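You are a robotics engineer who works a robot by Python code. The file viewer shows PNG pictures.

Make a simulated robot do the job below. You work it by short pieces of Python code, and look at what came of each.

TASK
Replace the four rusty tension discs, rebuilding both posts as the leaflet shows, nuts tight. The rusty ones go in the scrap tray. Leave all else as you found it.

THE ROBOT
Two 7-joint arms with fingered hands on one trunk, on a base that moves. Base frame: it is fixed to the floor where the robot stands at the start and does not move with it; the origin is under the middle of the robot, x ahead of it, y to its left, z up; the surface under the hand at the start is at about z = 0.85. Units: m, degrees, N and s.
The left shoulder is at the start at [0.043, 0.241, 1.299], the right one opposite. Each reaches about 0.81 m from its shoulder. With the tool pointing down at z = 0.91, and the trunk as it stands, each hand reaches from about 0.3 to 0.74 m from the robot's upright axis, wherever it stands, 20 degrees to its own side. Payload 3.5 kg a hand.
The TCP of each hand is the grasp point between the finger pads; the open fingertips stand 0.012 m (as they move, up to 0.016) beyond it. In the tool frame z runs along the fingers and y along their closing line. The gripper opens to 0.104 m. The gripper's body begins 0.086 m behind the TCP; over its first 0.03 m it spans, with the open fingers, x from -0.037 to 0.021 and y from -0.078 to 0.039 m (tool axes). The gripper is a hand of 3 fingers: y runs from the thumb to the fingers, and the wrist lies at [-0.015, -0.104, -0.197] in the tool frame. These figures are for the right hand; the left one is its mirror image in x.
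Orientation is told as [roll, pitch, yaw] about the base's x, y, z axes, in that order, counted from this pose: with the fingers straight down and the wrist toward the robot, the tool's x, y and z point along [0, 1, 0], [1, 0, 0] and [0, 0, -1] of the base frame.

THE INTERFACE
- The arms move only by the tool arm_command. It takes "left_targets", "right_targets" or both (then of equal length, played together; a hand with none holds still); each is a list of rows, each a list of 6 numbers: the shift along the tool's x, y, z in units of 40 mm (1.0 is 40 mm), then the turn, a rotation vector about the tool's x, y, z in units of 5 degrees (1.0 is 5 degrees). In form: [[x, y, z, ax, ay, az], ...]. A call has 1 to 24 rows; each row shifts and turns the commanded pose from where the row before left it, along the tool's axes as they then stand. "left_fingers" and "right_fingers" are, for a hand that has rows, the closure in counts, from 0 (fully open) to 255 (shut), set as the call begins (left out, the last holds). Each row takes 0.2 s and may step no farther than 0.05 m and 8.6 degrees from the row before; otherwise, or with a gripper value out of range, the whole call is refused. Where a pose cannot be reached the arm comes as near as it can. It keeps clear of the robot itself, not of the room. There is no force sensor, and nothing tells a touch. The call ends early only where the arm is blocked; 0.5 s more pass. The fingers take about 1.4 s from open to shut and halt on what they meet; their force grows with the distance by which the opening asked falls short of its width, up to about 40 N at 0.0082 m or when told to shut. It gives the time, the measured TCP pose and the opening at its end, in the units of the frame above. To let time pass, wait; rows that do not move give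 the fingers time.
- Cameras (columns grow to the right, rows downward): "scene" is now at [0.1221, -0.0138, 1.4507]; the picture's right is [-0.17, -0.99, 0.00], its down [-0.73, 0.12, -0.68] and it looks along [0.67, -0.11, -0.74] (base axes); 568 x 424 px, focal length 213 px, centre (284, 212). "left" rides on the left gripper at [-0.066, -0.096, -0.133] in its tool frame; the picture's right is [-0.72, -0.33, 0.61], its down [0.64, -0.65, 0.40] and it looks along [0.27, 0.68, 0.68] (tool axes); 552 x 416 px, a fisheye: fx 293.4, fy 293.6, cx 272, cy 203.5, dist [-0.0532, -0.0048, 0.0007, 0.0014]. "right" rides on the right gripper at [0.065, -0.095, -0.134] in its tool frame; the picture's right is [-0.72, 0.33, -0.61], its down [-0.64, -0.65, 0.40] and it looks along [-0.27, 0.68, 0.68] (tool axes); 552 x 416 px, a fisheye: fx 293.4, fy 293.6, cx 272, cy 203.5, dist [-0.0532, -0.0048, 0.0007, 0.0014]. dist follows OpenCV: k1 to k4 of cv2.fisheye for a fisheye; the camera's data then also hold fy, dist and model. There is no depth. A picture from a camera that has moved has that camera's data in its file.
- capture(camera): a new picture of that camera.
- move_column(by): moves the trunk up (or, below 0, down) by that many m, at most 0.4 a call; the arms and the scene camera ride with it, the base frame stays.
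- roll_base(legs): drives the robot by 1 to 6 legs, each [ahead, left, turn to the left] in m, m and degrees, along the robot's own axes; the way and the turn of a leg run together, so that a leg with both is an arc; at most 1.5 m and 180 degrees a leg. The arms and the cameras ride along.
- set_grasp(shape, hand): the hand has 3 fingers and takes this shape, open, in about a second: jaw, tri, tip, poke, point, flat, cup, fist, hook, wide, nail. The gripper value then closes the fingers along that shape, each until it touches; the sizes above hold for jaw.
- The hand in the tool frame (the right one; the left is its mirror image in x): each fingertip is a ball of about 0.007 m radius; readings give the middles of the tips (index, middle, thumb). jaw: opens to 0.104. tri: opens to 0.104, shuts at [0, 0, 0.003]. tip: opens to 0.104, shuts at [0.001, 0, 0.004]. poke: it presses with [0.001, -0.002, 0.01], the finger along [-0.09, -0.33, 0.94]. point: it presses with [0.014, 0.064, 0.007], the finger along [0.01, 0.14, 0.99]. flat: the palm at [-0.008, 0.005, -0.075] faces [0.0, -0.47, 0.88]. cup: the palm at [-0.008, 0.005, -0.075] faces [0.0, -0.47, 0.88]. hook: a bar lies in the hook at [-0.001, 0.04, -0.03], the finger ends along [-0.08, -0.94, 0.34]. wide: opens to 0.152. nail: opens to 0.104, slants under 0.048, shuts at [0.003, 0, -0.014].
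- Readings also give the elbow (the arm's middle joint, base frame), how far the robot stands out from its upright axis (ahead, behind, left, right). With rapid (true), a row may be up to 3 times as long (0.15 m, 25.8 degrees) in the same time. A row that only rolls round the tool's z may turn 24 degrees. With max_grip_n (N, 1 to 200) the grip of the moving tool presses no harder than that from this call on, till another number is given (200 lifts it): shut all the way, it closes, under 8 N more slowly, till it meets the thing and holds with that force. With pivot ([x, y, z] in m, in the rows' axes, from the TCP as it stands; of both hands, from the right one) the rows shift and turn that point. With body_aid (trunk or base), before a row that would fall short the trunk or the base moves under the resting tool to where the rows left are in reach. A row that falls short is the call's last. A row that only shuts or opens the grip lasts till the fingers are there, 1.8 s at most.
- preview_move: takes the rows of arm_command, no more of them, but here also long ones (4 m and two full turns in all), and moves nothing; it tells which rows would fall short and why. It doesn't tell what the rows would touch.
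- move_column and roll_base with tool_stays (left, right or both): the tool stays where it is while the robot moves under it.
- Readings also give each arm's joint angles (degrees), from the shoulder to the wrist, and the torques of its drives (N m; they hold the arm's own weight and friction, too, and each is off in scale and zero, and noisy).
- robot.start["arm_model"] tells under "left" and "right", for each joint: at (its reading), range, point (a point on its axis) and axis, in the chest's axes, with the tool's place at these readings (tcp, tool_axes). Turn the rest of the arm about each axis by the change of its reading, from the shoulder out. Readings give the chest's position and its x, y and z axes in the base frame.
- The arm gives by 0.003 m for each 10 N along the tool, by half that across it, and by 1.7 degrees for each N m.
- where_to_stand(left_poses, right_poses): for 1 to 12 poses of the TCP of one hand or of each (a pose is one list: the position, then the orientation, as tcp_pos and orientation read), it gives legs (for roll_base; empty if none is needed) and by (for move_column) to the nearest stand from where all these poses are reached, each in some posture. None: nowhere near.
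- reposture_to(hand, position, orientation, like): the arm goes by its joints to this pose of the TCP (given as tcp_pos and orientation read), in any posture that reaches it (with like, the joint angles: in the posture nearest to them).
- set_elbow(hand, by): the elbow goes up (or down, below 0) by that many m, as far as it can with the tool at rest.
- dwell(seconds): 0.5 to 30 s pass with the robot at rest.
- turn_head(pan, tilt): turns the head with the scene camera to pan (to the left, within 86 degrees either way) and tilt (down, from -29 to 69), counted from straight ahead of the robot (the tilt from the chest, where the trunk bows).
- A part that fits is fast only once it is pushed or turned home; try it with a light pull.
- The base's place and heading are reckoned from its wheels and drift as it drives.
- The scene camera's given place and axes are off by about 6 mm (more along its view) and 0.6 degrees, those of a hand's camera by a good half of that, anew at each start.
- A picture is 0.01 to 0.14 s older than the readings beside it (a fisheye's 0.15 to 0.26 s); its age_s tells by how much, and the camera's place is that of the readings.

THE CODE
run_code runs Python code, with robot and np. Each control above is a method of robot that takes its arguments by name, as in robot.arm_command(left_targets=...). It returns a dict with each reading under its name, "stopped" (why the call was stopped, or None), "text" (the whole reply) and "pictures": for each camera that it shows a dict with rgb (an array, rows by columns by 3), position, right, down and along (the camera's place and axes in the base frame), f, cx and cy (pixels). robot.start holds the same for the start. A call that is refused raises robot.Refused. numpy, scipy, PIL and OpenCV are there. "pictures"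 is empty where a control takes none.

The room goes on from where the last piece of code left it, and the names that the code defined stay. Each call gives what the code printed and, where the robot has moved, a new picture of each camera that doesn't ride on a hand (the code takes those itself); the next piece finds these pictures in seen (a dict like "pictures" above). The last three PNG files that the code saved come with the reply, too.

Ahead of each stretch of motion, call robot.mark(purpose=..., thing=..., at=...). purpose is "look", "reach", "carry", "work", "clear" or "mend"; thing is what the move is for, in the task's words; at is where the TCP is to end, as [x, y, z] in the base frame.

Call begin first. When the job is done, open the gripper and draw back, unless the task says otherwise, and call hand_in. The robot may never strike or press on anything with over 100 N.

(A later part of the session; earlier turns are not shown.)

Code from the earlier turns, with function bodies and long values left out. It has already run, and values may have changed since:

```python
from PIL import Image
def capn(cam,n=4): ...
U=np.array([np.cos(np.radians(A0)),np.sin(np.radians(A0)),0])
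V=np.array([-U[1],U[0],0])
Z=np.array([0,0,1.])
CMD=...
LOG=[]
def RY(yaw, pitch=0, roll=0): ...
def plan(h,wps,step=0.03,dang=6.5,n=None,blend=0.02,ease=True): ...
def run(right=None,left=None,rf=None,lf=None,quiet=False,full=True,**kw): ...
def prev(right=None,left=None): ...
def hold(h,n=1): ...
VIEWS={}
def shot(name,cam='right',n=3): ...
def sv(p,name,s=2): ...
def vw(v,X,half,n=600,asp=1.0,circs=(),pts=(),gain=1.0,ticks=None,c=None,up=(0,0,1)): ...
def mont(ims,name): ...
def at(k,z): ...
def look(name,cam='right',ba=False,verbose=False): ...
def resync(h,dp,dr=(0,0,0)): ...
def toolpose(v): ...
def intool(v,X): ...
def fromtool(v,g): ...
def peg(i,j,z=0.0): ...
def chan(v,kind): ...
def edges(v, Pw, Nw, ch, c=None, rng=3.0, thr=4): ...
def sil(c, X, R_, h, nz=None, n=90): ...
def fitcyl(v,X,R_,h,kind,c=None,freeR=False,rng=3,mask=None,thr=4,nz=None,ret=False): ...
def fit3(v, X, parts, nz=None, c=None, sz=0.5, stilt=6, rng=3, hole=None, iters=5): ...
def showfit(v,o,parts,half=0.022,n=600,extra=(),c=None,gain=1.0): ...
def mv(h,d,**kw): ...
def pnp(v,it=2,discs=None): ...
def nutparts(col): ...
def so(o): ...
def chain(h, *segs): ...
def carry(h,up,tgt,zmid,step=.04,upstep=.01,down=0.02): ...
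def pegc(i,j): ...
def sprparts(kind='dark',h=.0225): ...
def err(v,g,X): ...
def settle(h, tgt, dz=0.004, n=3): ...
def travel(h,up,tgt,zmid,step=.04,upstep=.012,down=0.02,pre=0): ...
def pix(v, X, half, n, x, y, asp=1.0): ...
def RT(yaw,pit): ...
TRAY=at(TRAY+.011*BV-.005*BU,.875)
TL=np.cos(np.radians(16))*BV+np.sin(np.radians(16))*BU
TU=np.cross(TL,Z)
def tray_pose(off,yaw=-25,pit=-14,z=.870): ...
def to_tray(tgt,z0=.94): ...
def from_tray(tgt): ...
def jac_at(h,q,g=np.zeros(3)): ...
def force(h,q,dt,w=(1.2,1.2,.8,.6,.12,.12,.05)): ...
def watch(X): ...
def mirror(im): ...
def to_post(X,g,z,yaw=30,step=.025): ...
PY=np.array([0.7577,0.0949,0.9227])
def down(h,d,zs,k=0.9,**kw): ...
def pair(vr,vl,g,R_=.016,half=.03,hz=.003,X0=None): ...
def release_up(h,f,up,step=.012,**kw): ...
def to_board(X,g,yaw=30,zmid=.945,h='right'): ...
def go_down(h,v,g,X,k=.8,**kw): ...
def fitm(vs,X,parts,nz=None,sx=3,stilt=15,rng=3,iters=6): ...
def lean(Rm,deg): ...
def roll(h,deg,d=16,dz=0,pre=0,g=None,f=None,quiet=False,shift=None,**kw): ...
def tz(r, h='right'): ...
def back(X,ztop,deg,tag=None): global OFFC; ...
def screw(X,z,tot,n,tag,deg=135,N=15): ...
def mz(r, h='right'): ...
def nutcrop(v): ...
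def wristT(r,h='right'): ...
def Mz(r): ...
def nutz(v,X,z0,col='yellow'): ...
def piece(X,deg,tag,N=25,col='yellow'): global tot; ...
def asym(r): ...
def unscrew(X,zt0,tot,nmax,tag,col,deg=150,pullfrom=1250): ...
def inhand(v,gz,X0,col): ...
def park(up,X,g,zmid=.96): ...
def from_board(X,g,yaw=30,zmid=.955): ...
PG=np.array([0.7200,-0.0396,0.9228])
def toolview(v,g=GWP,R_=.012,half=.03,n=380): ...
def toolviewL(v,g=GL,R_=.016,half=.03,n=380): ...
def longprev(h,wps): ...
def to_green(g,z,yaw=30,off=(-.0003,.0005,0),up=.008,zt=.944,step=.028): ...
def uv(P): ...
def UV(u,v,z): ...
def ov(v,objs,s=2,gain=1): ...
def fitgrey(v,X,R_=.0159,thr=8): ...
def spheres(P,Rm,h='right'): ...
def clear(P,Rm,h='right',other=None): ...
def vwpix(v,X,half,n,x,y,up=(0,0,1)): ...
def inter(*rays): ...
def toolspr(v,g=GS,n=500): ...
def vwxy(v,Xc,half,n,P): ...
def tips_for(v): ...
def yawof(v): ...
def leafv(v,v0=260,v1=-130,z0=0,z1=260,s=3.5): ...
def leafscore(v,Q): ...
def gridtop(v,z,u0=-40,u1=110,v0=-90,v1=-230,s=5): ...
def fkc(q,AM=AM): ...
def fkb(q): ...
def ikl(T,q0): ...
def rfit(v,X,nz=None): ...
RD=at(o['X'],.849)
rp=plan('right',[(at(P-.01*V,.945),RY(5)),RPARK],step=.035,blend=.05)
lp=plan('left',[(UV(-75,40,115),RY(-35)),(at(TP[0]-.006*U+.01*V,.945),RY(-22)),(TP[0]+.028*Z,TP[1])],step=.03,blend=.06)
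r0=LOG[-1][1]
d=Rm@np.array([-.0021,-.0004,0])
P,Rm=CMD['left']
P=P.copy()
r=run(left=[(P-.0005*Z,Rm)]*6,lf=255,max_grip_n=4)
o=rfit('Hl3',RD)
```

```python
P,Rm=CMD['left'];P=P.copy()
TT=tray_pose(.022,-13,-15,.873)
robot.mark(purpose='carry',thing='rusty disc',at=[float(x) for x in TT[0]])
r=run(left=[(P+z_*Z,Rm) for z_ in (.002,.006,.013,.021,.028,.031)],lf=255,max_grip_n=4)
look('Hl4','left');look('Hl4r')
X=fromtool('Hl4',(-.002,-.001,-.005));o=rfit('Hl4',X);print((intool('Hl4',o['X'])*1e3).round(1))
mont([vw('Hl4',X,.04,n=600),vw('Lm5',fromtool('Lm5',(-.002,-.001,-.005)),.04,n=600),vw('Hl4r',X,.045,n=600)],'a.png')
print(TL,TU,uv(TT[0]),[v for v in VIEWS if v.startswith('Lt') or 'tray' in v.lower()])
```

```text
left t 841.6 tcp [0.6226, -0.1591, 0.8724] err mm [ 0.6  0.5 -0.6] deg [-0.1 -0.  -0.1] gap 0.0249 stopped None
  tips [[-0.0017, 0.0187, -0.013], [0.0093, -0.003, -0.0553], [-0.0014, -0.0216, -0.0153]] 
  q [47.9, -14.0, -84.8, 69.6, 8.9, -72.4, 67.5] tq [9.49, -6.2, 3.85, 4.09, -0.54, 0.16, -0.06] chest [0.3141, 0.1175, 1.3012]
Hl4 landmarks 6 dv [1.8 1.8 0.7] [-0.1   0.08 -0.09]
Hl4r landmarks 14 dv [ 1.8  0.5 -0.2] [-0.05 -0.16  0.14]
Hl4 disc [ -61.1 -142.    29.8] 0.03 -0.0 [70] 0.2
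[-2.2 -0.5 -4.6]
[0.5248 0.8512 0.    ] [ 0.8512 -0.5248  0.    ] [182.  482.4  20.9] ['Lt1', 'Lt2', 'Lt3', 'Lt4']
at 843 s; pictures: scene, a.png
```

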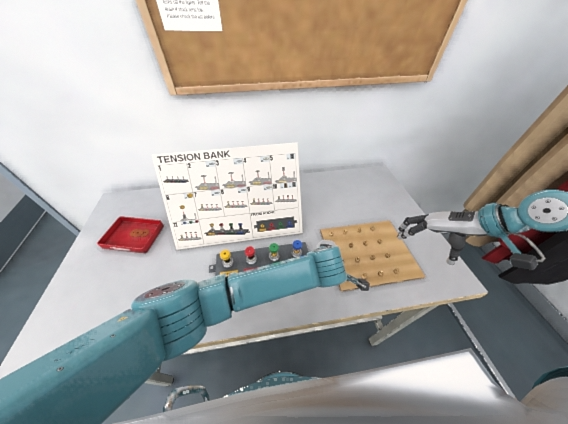

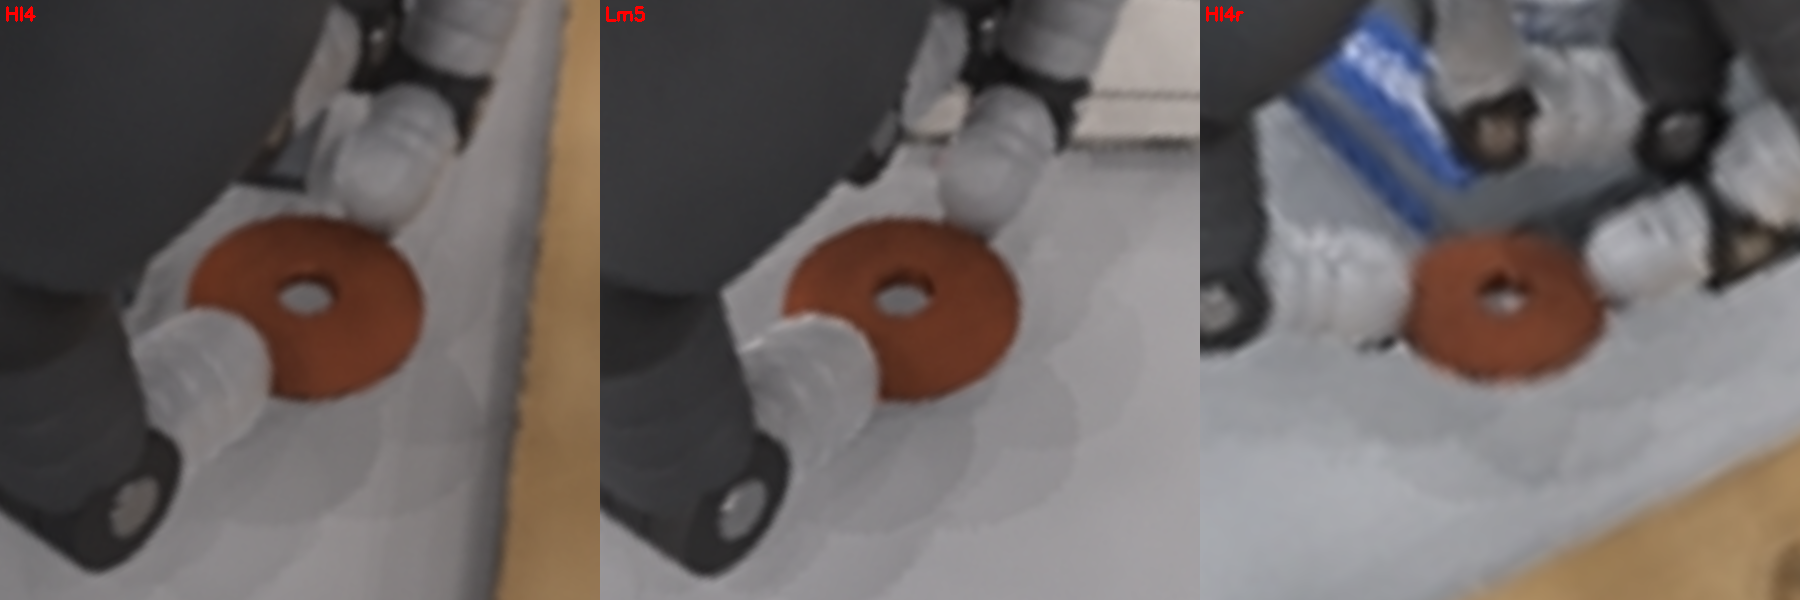

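```python
p=capn('scene',4);im=p['rgb'][200:265,85:180];Image.fromarray(im).resize((95*8,65*8),Image.BICUBIC).save('a.png')
lastL=[v for v in VIEWS if VIEWS[v].get('cam')=='left' and VIEWS[v].get('cmd') is not None and (VIEWS[v]['cmd'][0]-PG)@V>.36];print(lastL)
mont([vw(v,at(TRAY,.853),.09,n=500,pts=[at(TRAY+o_*TL+.008*TU,.853) for o_ in (.022,.005,-.012,-.03)]) for v in lastL[-3:]],'b.png')
for off in (.022,.035):
    TT=tray_pose(off,-13,-15,.872)
    wps=[(UV(-98,-110,50),RY(-20)),(UV(-100,230,55),RY(-22)),(at(TT[0]-.085*U,.93),RT(-18,-11)),(TT[0]+.04*Z-.005*U,TT[1]),TT]
    print(longprev('left',wps))
TT=tray_pose(.022,-13,-15,.872)
wps=[(UV(-98,-110,50),RY(-20)),(UV(-100,230,55),RY(-22)),(at(TT[0]-.085*U,.93),RT(-18,-11)),(TT[0]+.04*Z-.005*U,TT[1]),TT]
path=plan('left',wps,step=.018,blend=.07);print(len(path));print([clear(*q_,'left') for q_ in path[::2]])
print([uv(q_[0]).round().tolist() for q_ in path[::3]])
```

```text
['Lt1', 'Lt2', 'Lt3', 'Lt4', 'Gd11l', 'Gd12l', 'Ge7l', 'Ge8l']
every row is in reach
left fingertips at the last pose, as now bent (base frame): [[1.041, 0.365, 0.887], [1.019, 0.39, 0.921], [1.006, 0.384, 0.878]]
left hand would fall short: row 5 (row 5: the arm is stretched; short by 0.01 m and 0.0 degrees; the last pose is in reach with the trunk moved by -0.1 m; with body_aid the robot looks for a place from which the rows are in reach)
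left fingertips at the last pose, as now bent (base frame): [[1.048, 0.376, 0.887], [1.025, 0.401, 0.921], [1.013, 0.395, 0.878]]
49
[[45, 38, 32], [39, 45, 46], [35, 51, 54], [27, 52, 55], [35, 53, 56], [40, 53, 56], [37, 54, 57], [28, 55, 57], [37, 55, 58], [29, 56, 58], [36, 56, 59], [54, 62, 61], [78, 81, 63], [104, 105, 66], [132, 131, 68], [163, 157, 71], [196, 184, 73], [229, 213, 75], [255, 243, 78], [275, 273, 80], [290, 295, 79], [290, 295, 73], [283, 285, 62], [277, 271, 38], [273, 262, 17]]
[[-65.0, -139.0, 27.0], [-94.0, -107.0, 47.0], [-98.0, -56.0, 51.0], [-99.0, -3.0, 52.0], [-99.0, 50.0, 52.0], [-99.0, 104.0, 53.0], [-100.0, 157.0, 54.0], [-94.0, 208.0, 55.0], [-77.0, 255.0, 58.0], [-47.0, 298.0, 62.0], [-14.0, 340.0, 66.0], [18.0, 382.0, 71.0], [51.0, 424.0, 75.0], [85.0, 464.0, 79.0], [128.0, 482.0, 73.0], [174.0, 482.0, 55.0], [182.0, 482.0, 20.0]]
at 847 s; pictures: scene, a.png, b.png
```

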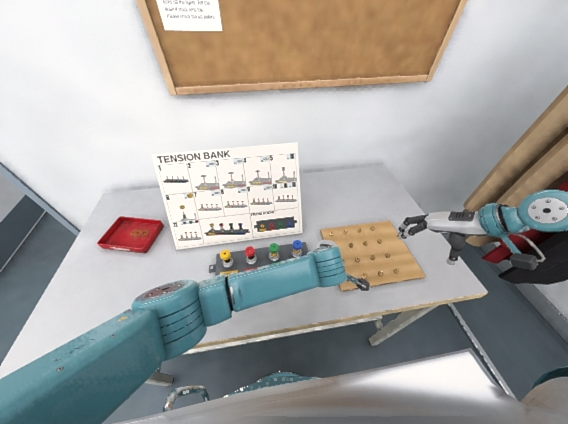

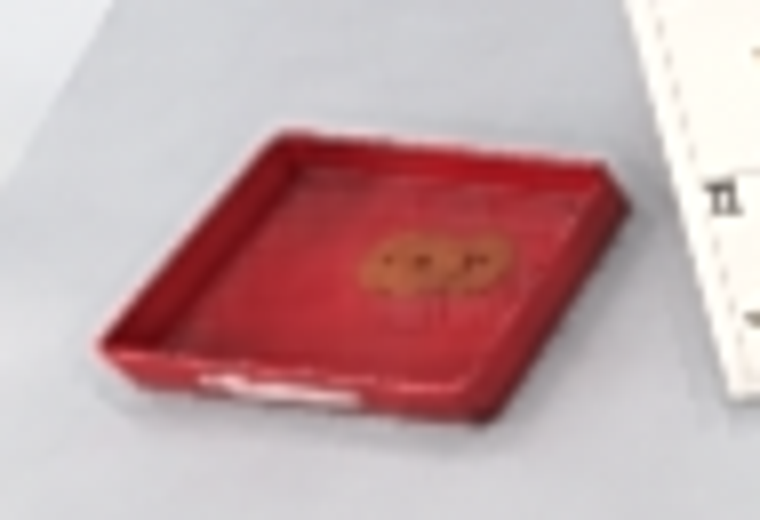

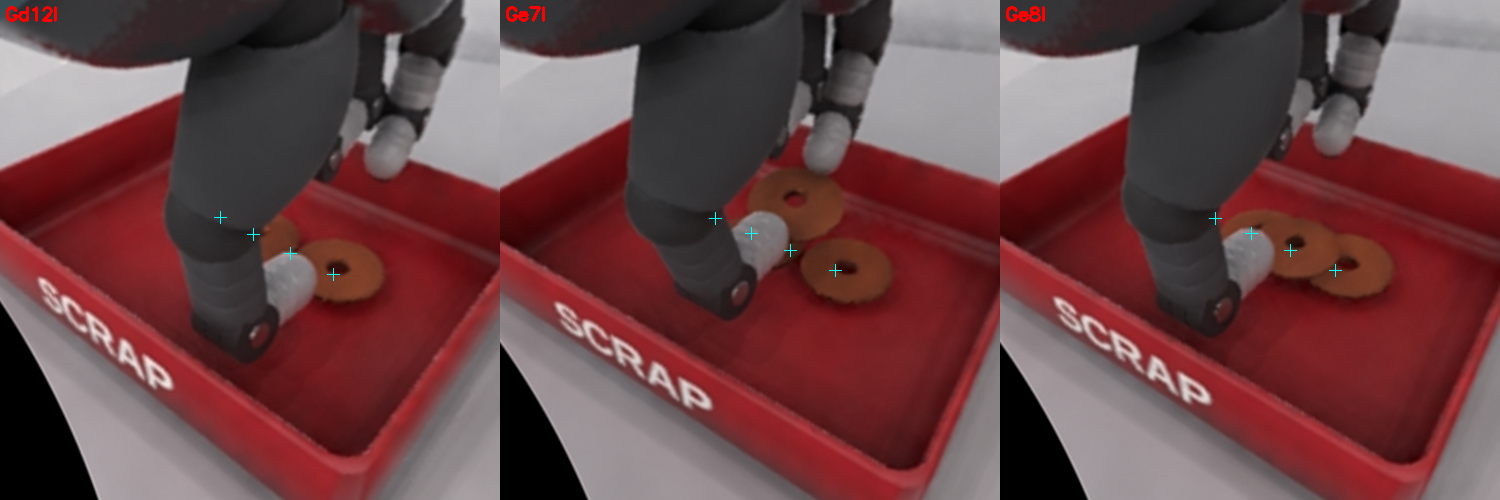

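```python
fine=plan('left',wps,step=.002,dang=.7,blend=.07,ease=False);nf=len(fine)
def eased(n):
    w=np.ones(n);w[0]=w[-1]=.3;w[1]=w[-2]=.65;w[2]=w[-3]=.9;return np.cumsum(w)/w.sum()
half=int(nf*.52)
c1=[fine[min(int(round(f*half)),nf-1)] for f in eased(22)]
c2=[fine[min(half+int(round(f*(nf-1-half))),nf-1)] for f in eased(24)]
robot.mark(purpose='carry',thing='rusty disc',at=[float(x) for x in TT[0]])
r=run(left=c1,lf=255,max_grip_n=4)
if r['left_finger_gap']>.02 and not r['stopped']:
    r=run(left=c2,lf=255,max_grip_n=4)
shot('Hl5','left',3)
X=fromtool('Hl5',(-.002,-.001,-.005))
mont([vw('Hl5',X,.09,n=700)],'a.png')
```

```text
left t 852.4 tcp [0.7235, 0.2328, 0.907] err mm [ 0.5 -0.2 -0.2] deg [-0.1  0.1 -0.1] gap 0.025 stopped None
  tips [[-0.003, 0.0192, -0.0135], [0.0091, -0.0027, -0.0532], [-0.002, -0.0221, -0.0136]] 
  q [47.1, 65.1, -80.9, 125.1, 21.1, -48.8, 58.1] tq [6.36, 4.64, 5.16, 3.07, -0.52, 0.23, 0.06] chest [0.3137, 0.1183, 1.3008]
left t 858.1 tcp [1.027, 0.3754, 0.8697] err mm [-0.9  1.5  1.3] deg [ 0.1 -0.  -0.1] gap 0.0251 stopped None
  tips [[-0.0022, 0.0204, -0.0128], [0.0092, -0.0031, -0.0551], [-0.002, -0.0225, -0.015]] 
  q [59.0, 32.0, -59.8, 15.5, 129.6, -31.3, -75.6] tq [13.63, 4.61, 1.86, 1.81, 0.33, 0.13, 0.08] chest [0.3139, 0.1182, 1.3004]
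at 859 s; pictures: scene, a.png
```

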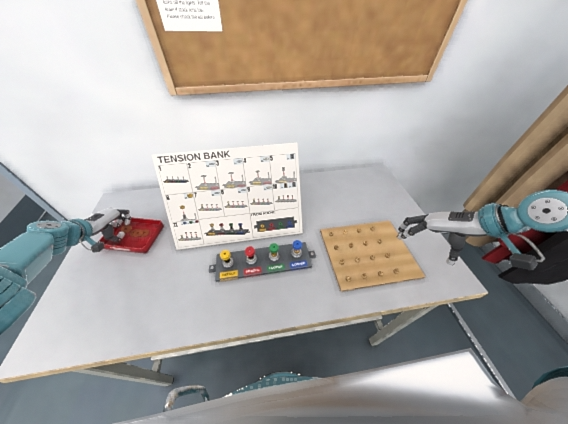

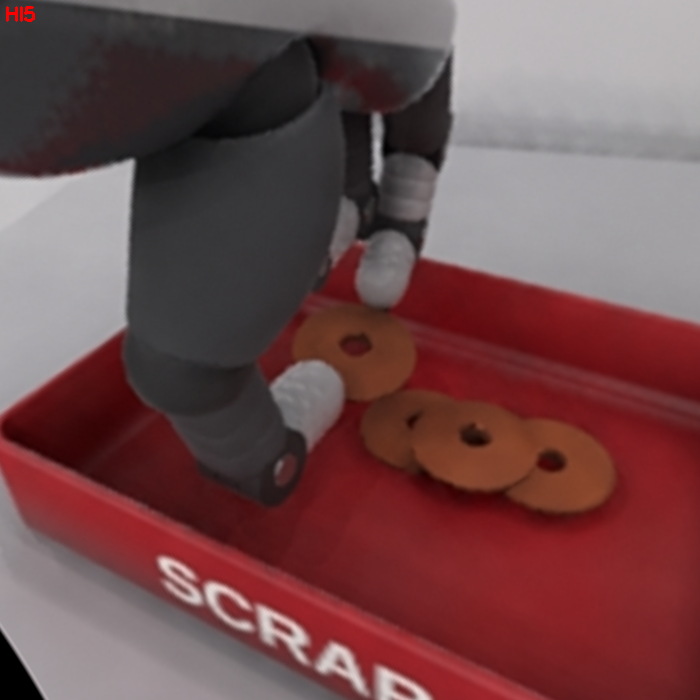

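```python
LPARK=(UV(-80,330,140),RY(-45))
robot.mark(purpose='clear',thing='rusty disc',at=[float(x) for x in LPARK[0]])
r=run(left=hold('left',1),lf=150,max_grip_n=20)
shot('Hl6','left',3)
P=CMD['left'][0].copy()
out_=plan('left',[(at(P-.008*U,.92),None),(at(P-.11*U-.02*V,.95),RT(-20,-8)),LPARK],step=.03,blend=.04)
prev(left=out_);print(len(out_),[clear(*q_,'left') for q_ in out_[-3:]])
mont([vw('Hl6',X,.09,n=700)],'a.png')
```

```text
left t 860.0 tcp [1.0276, 0.3759, 0.8689] err mm [-0.3  2.   0.5] deg [ 0.  -0.1  0. ] gap 0.0436 stopped None
  tips [[-0.0009, 0.0293, -0.0136], [0.0098, -0.004, -0.0468], [-0.0026, -0.0288, -0.0149]] 
  q [59.5, 31.2, -59.3, 13.7, 129.8, -31.9, -76.7] tq [12.71, 4.28, 1.97, 1.17, 0.34, 0.12, 0.0] chest [0.3138, 0.1182, 1.3004]
every row is in reach
left fingertips at the last pose, as now bent (base frame): [[0.748, 0.274, 1.002], [0.741, 0.308, 1.035], [0.719, 0.324, 1.003]]
15 [[178, 194, 139], [169, 186, 143], [166, 183, 144]]
at 861 s; pictures: scene, a.png
```

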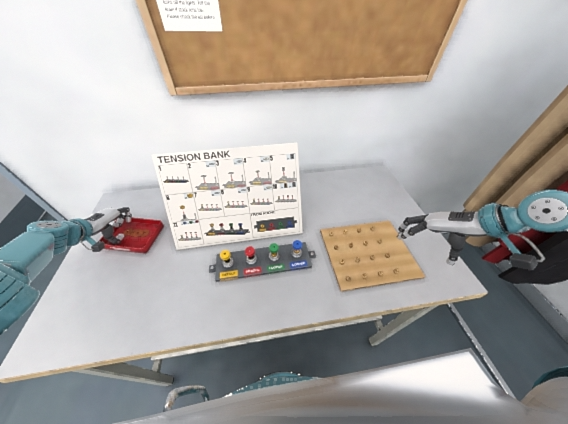

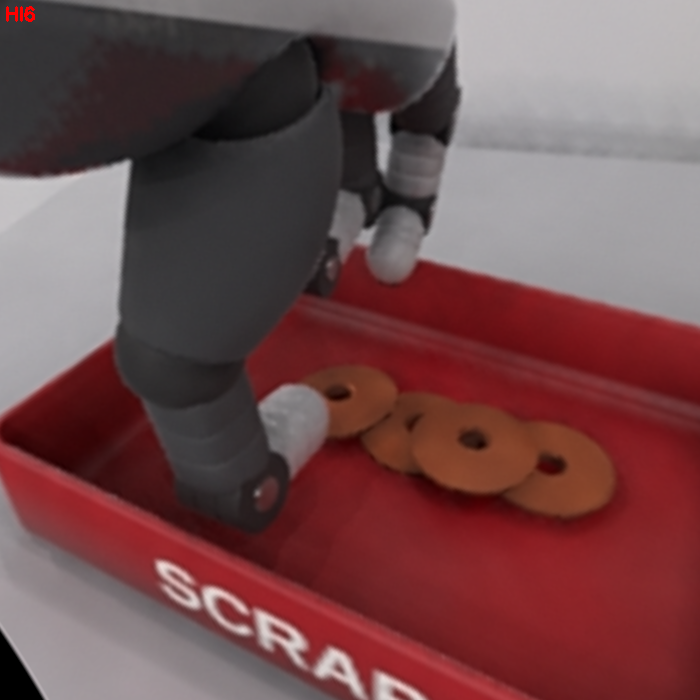

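```python
r=run(left=out_[:4],lf=150,max_grip_n=20,quiet=True)
r=run(left=out_[4:],lf=0,max_grip_n=20)
look('Fin1','left');look('Fin1r')
p=capn('scene',4)
Image.fromarray(p['rgb'][190:300,85:435]).resize((350*4,110*4),Image.BICUBIC).save('a.png')
mont([vw('Fin1',UV(0,50,40),.13,n=1100,asp=.6,gain=1.3)],'b.png')
mont([vw('Fin1r',UV(0,20,40),.11,n=1100,asp=.6)],'c.png')
```

```text
left t 866.7 tcp [0.7348, 0.3008, 0.9879] err mm [ 0.7  1.1 -0.6] deg [ 0.1  0.  -0.1] gap 0.0982 stopped None
  tips [[0.0001, 0.0595, 0.0028], [0.0082, -0.0045, -0.0474], [-0.0002, -0.0594, 0.0021]] 
  q [72.5, 82.7, -91.4, 123.5, 77.2, -36.0, -3.8] tq [6.44, 2.87, 5.43, 0.89, 0.03, 0.49, -0.05] chest [0.3138, 0.1178, 1.301]
Fin1 landmarks 44 dv [ 2.3  2.9 -0.3] [ 0.21  0.03 -0.09]
Fin1r landmarks 27 dv [ 2.5 -0.6 -0.1] [-0.07 -0.18  0.29]
at 869 s; pictures: scene, a.png, b.png, c.png
```

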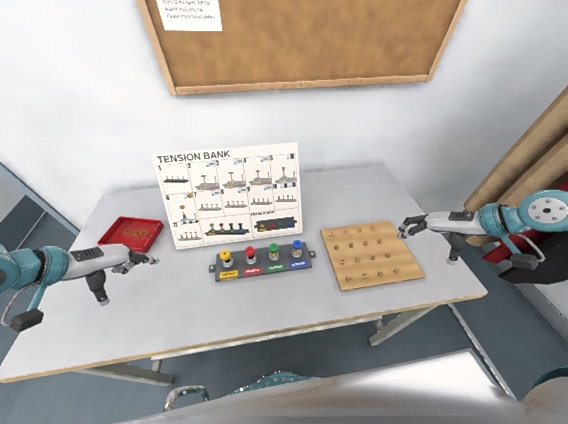

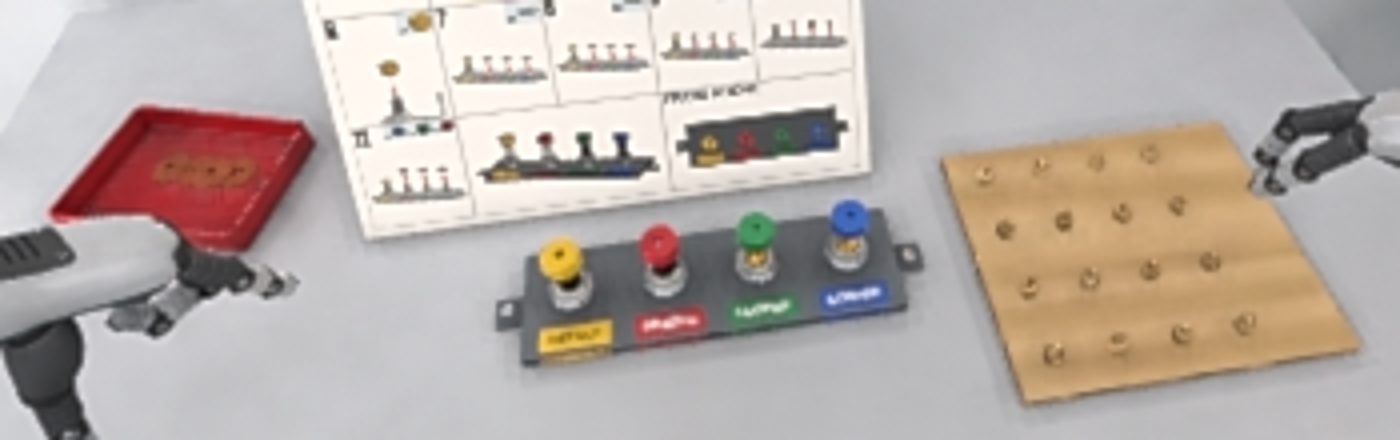

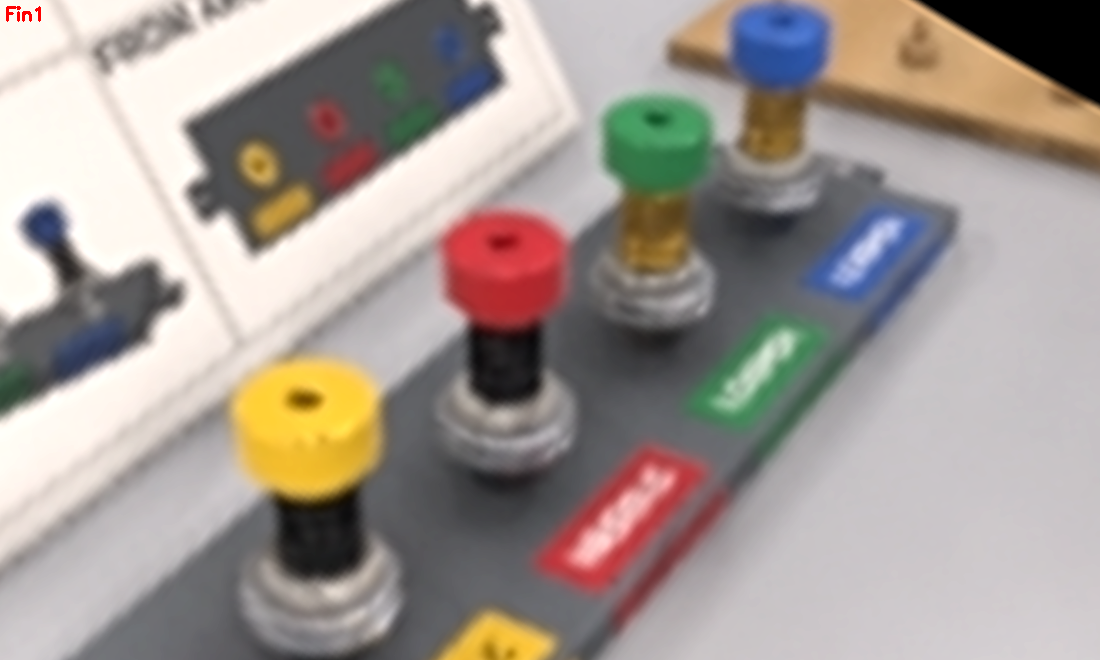

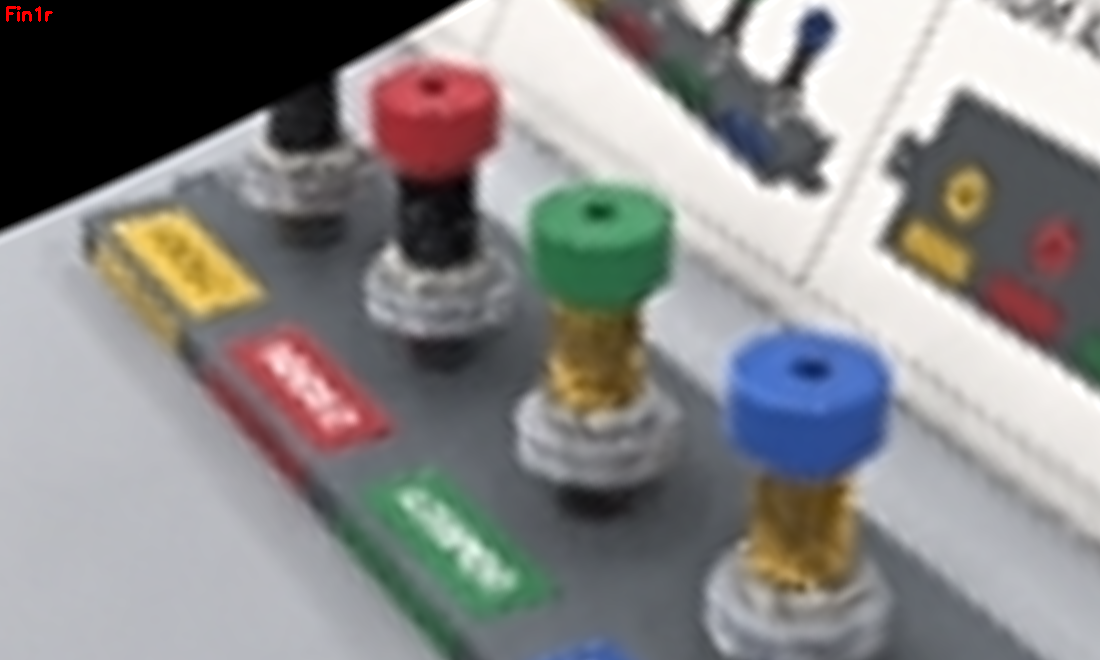

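```python
a=VIEWS['S2']['rgb'][140:310,85:435];b=p['rgb'][140:310,85:435]
Image.fromarray(np.vstack([a,b])).resize((350*3,340*3),Image.BICUBIC).save('a.png')
mont([vw('Fin1',UV(0,v_,45),.036,n=330,asp=1.3,gain=1.3) for v_ in (140,70)]+[vw('Fin1r',UV(0,v_,45),.036,n=330,asp=1.3) for v_ in (70,0,-70)],'b.png')
for v,X,col in (('Fin1',PY,'yellow'),('Fin1',PG,'green'),('Fin1r',PG,'green')): print(v,col,nutz(v,X,.9225,col))
```

```text
Fin1 yellow (np.float64(922.55), np.float64(-0.81), np.float64(-0.08), 147)
Fin1 green (np.float64(922.06), np.float64(-1.44), np.float64(0.09), 176)
Fin1r green (np.float64(921.72), np.float64(-0.61), np.float64(0.19), 176)
at 869 s; pictures: a.png, b.png
```

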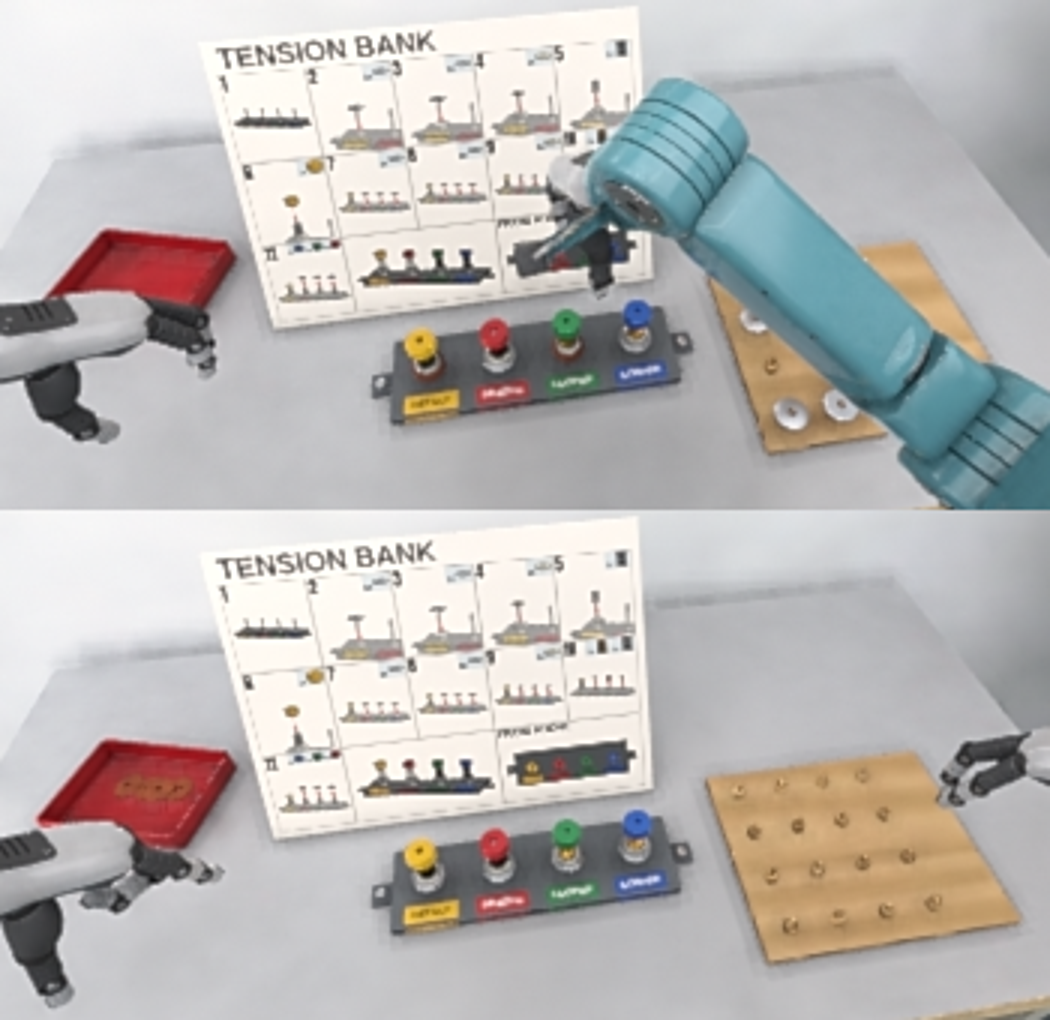

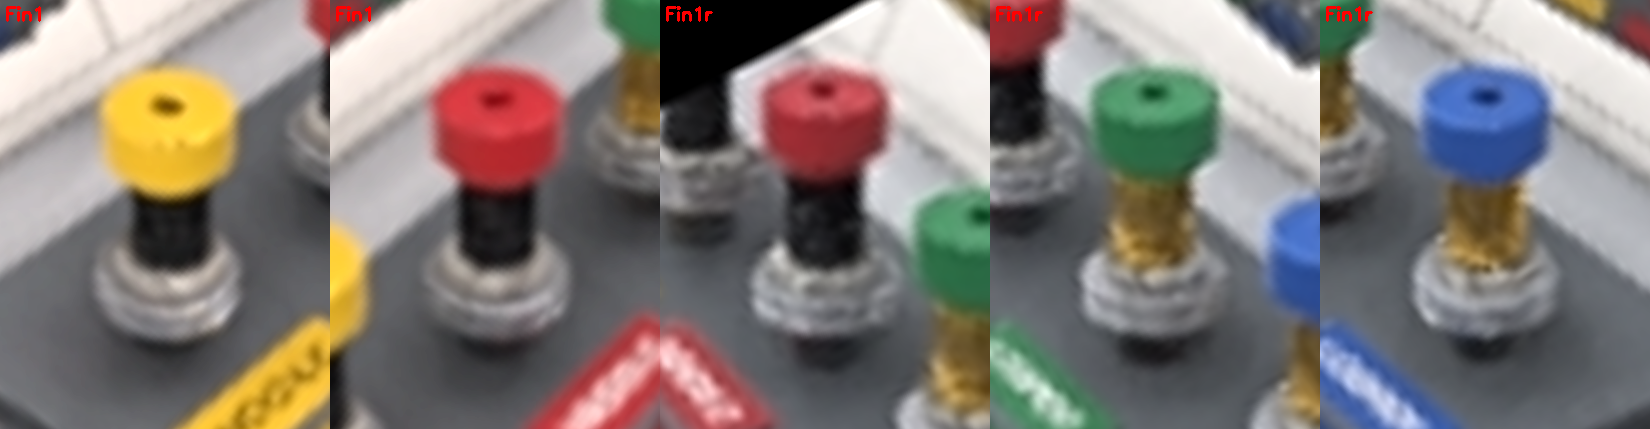

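Request:
hand_in()

```text
Handed in.
```

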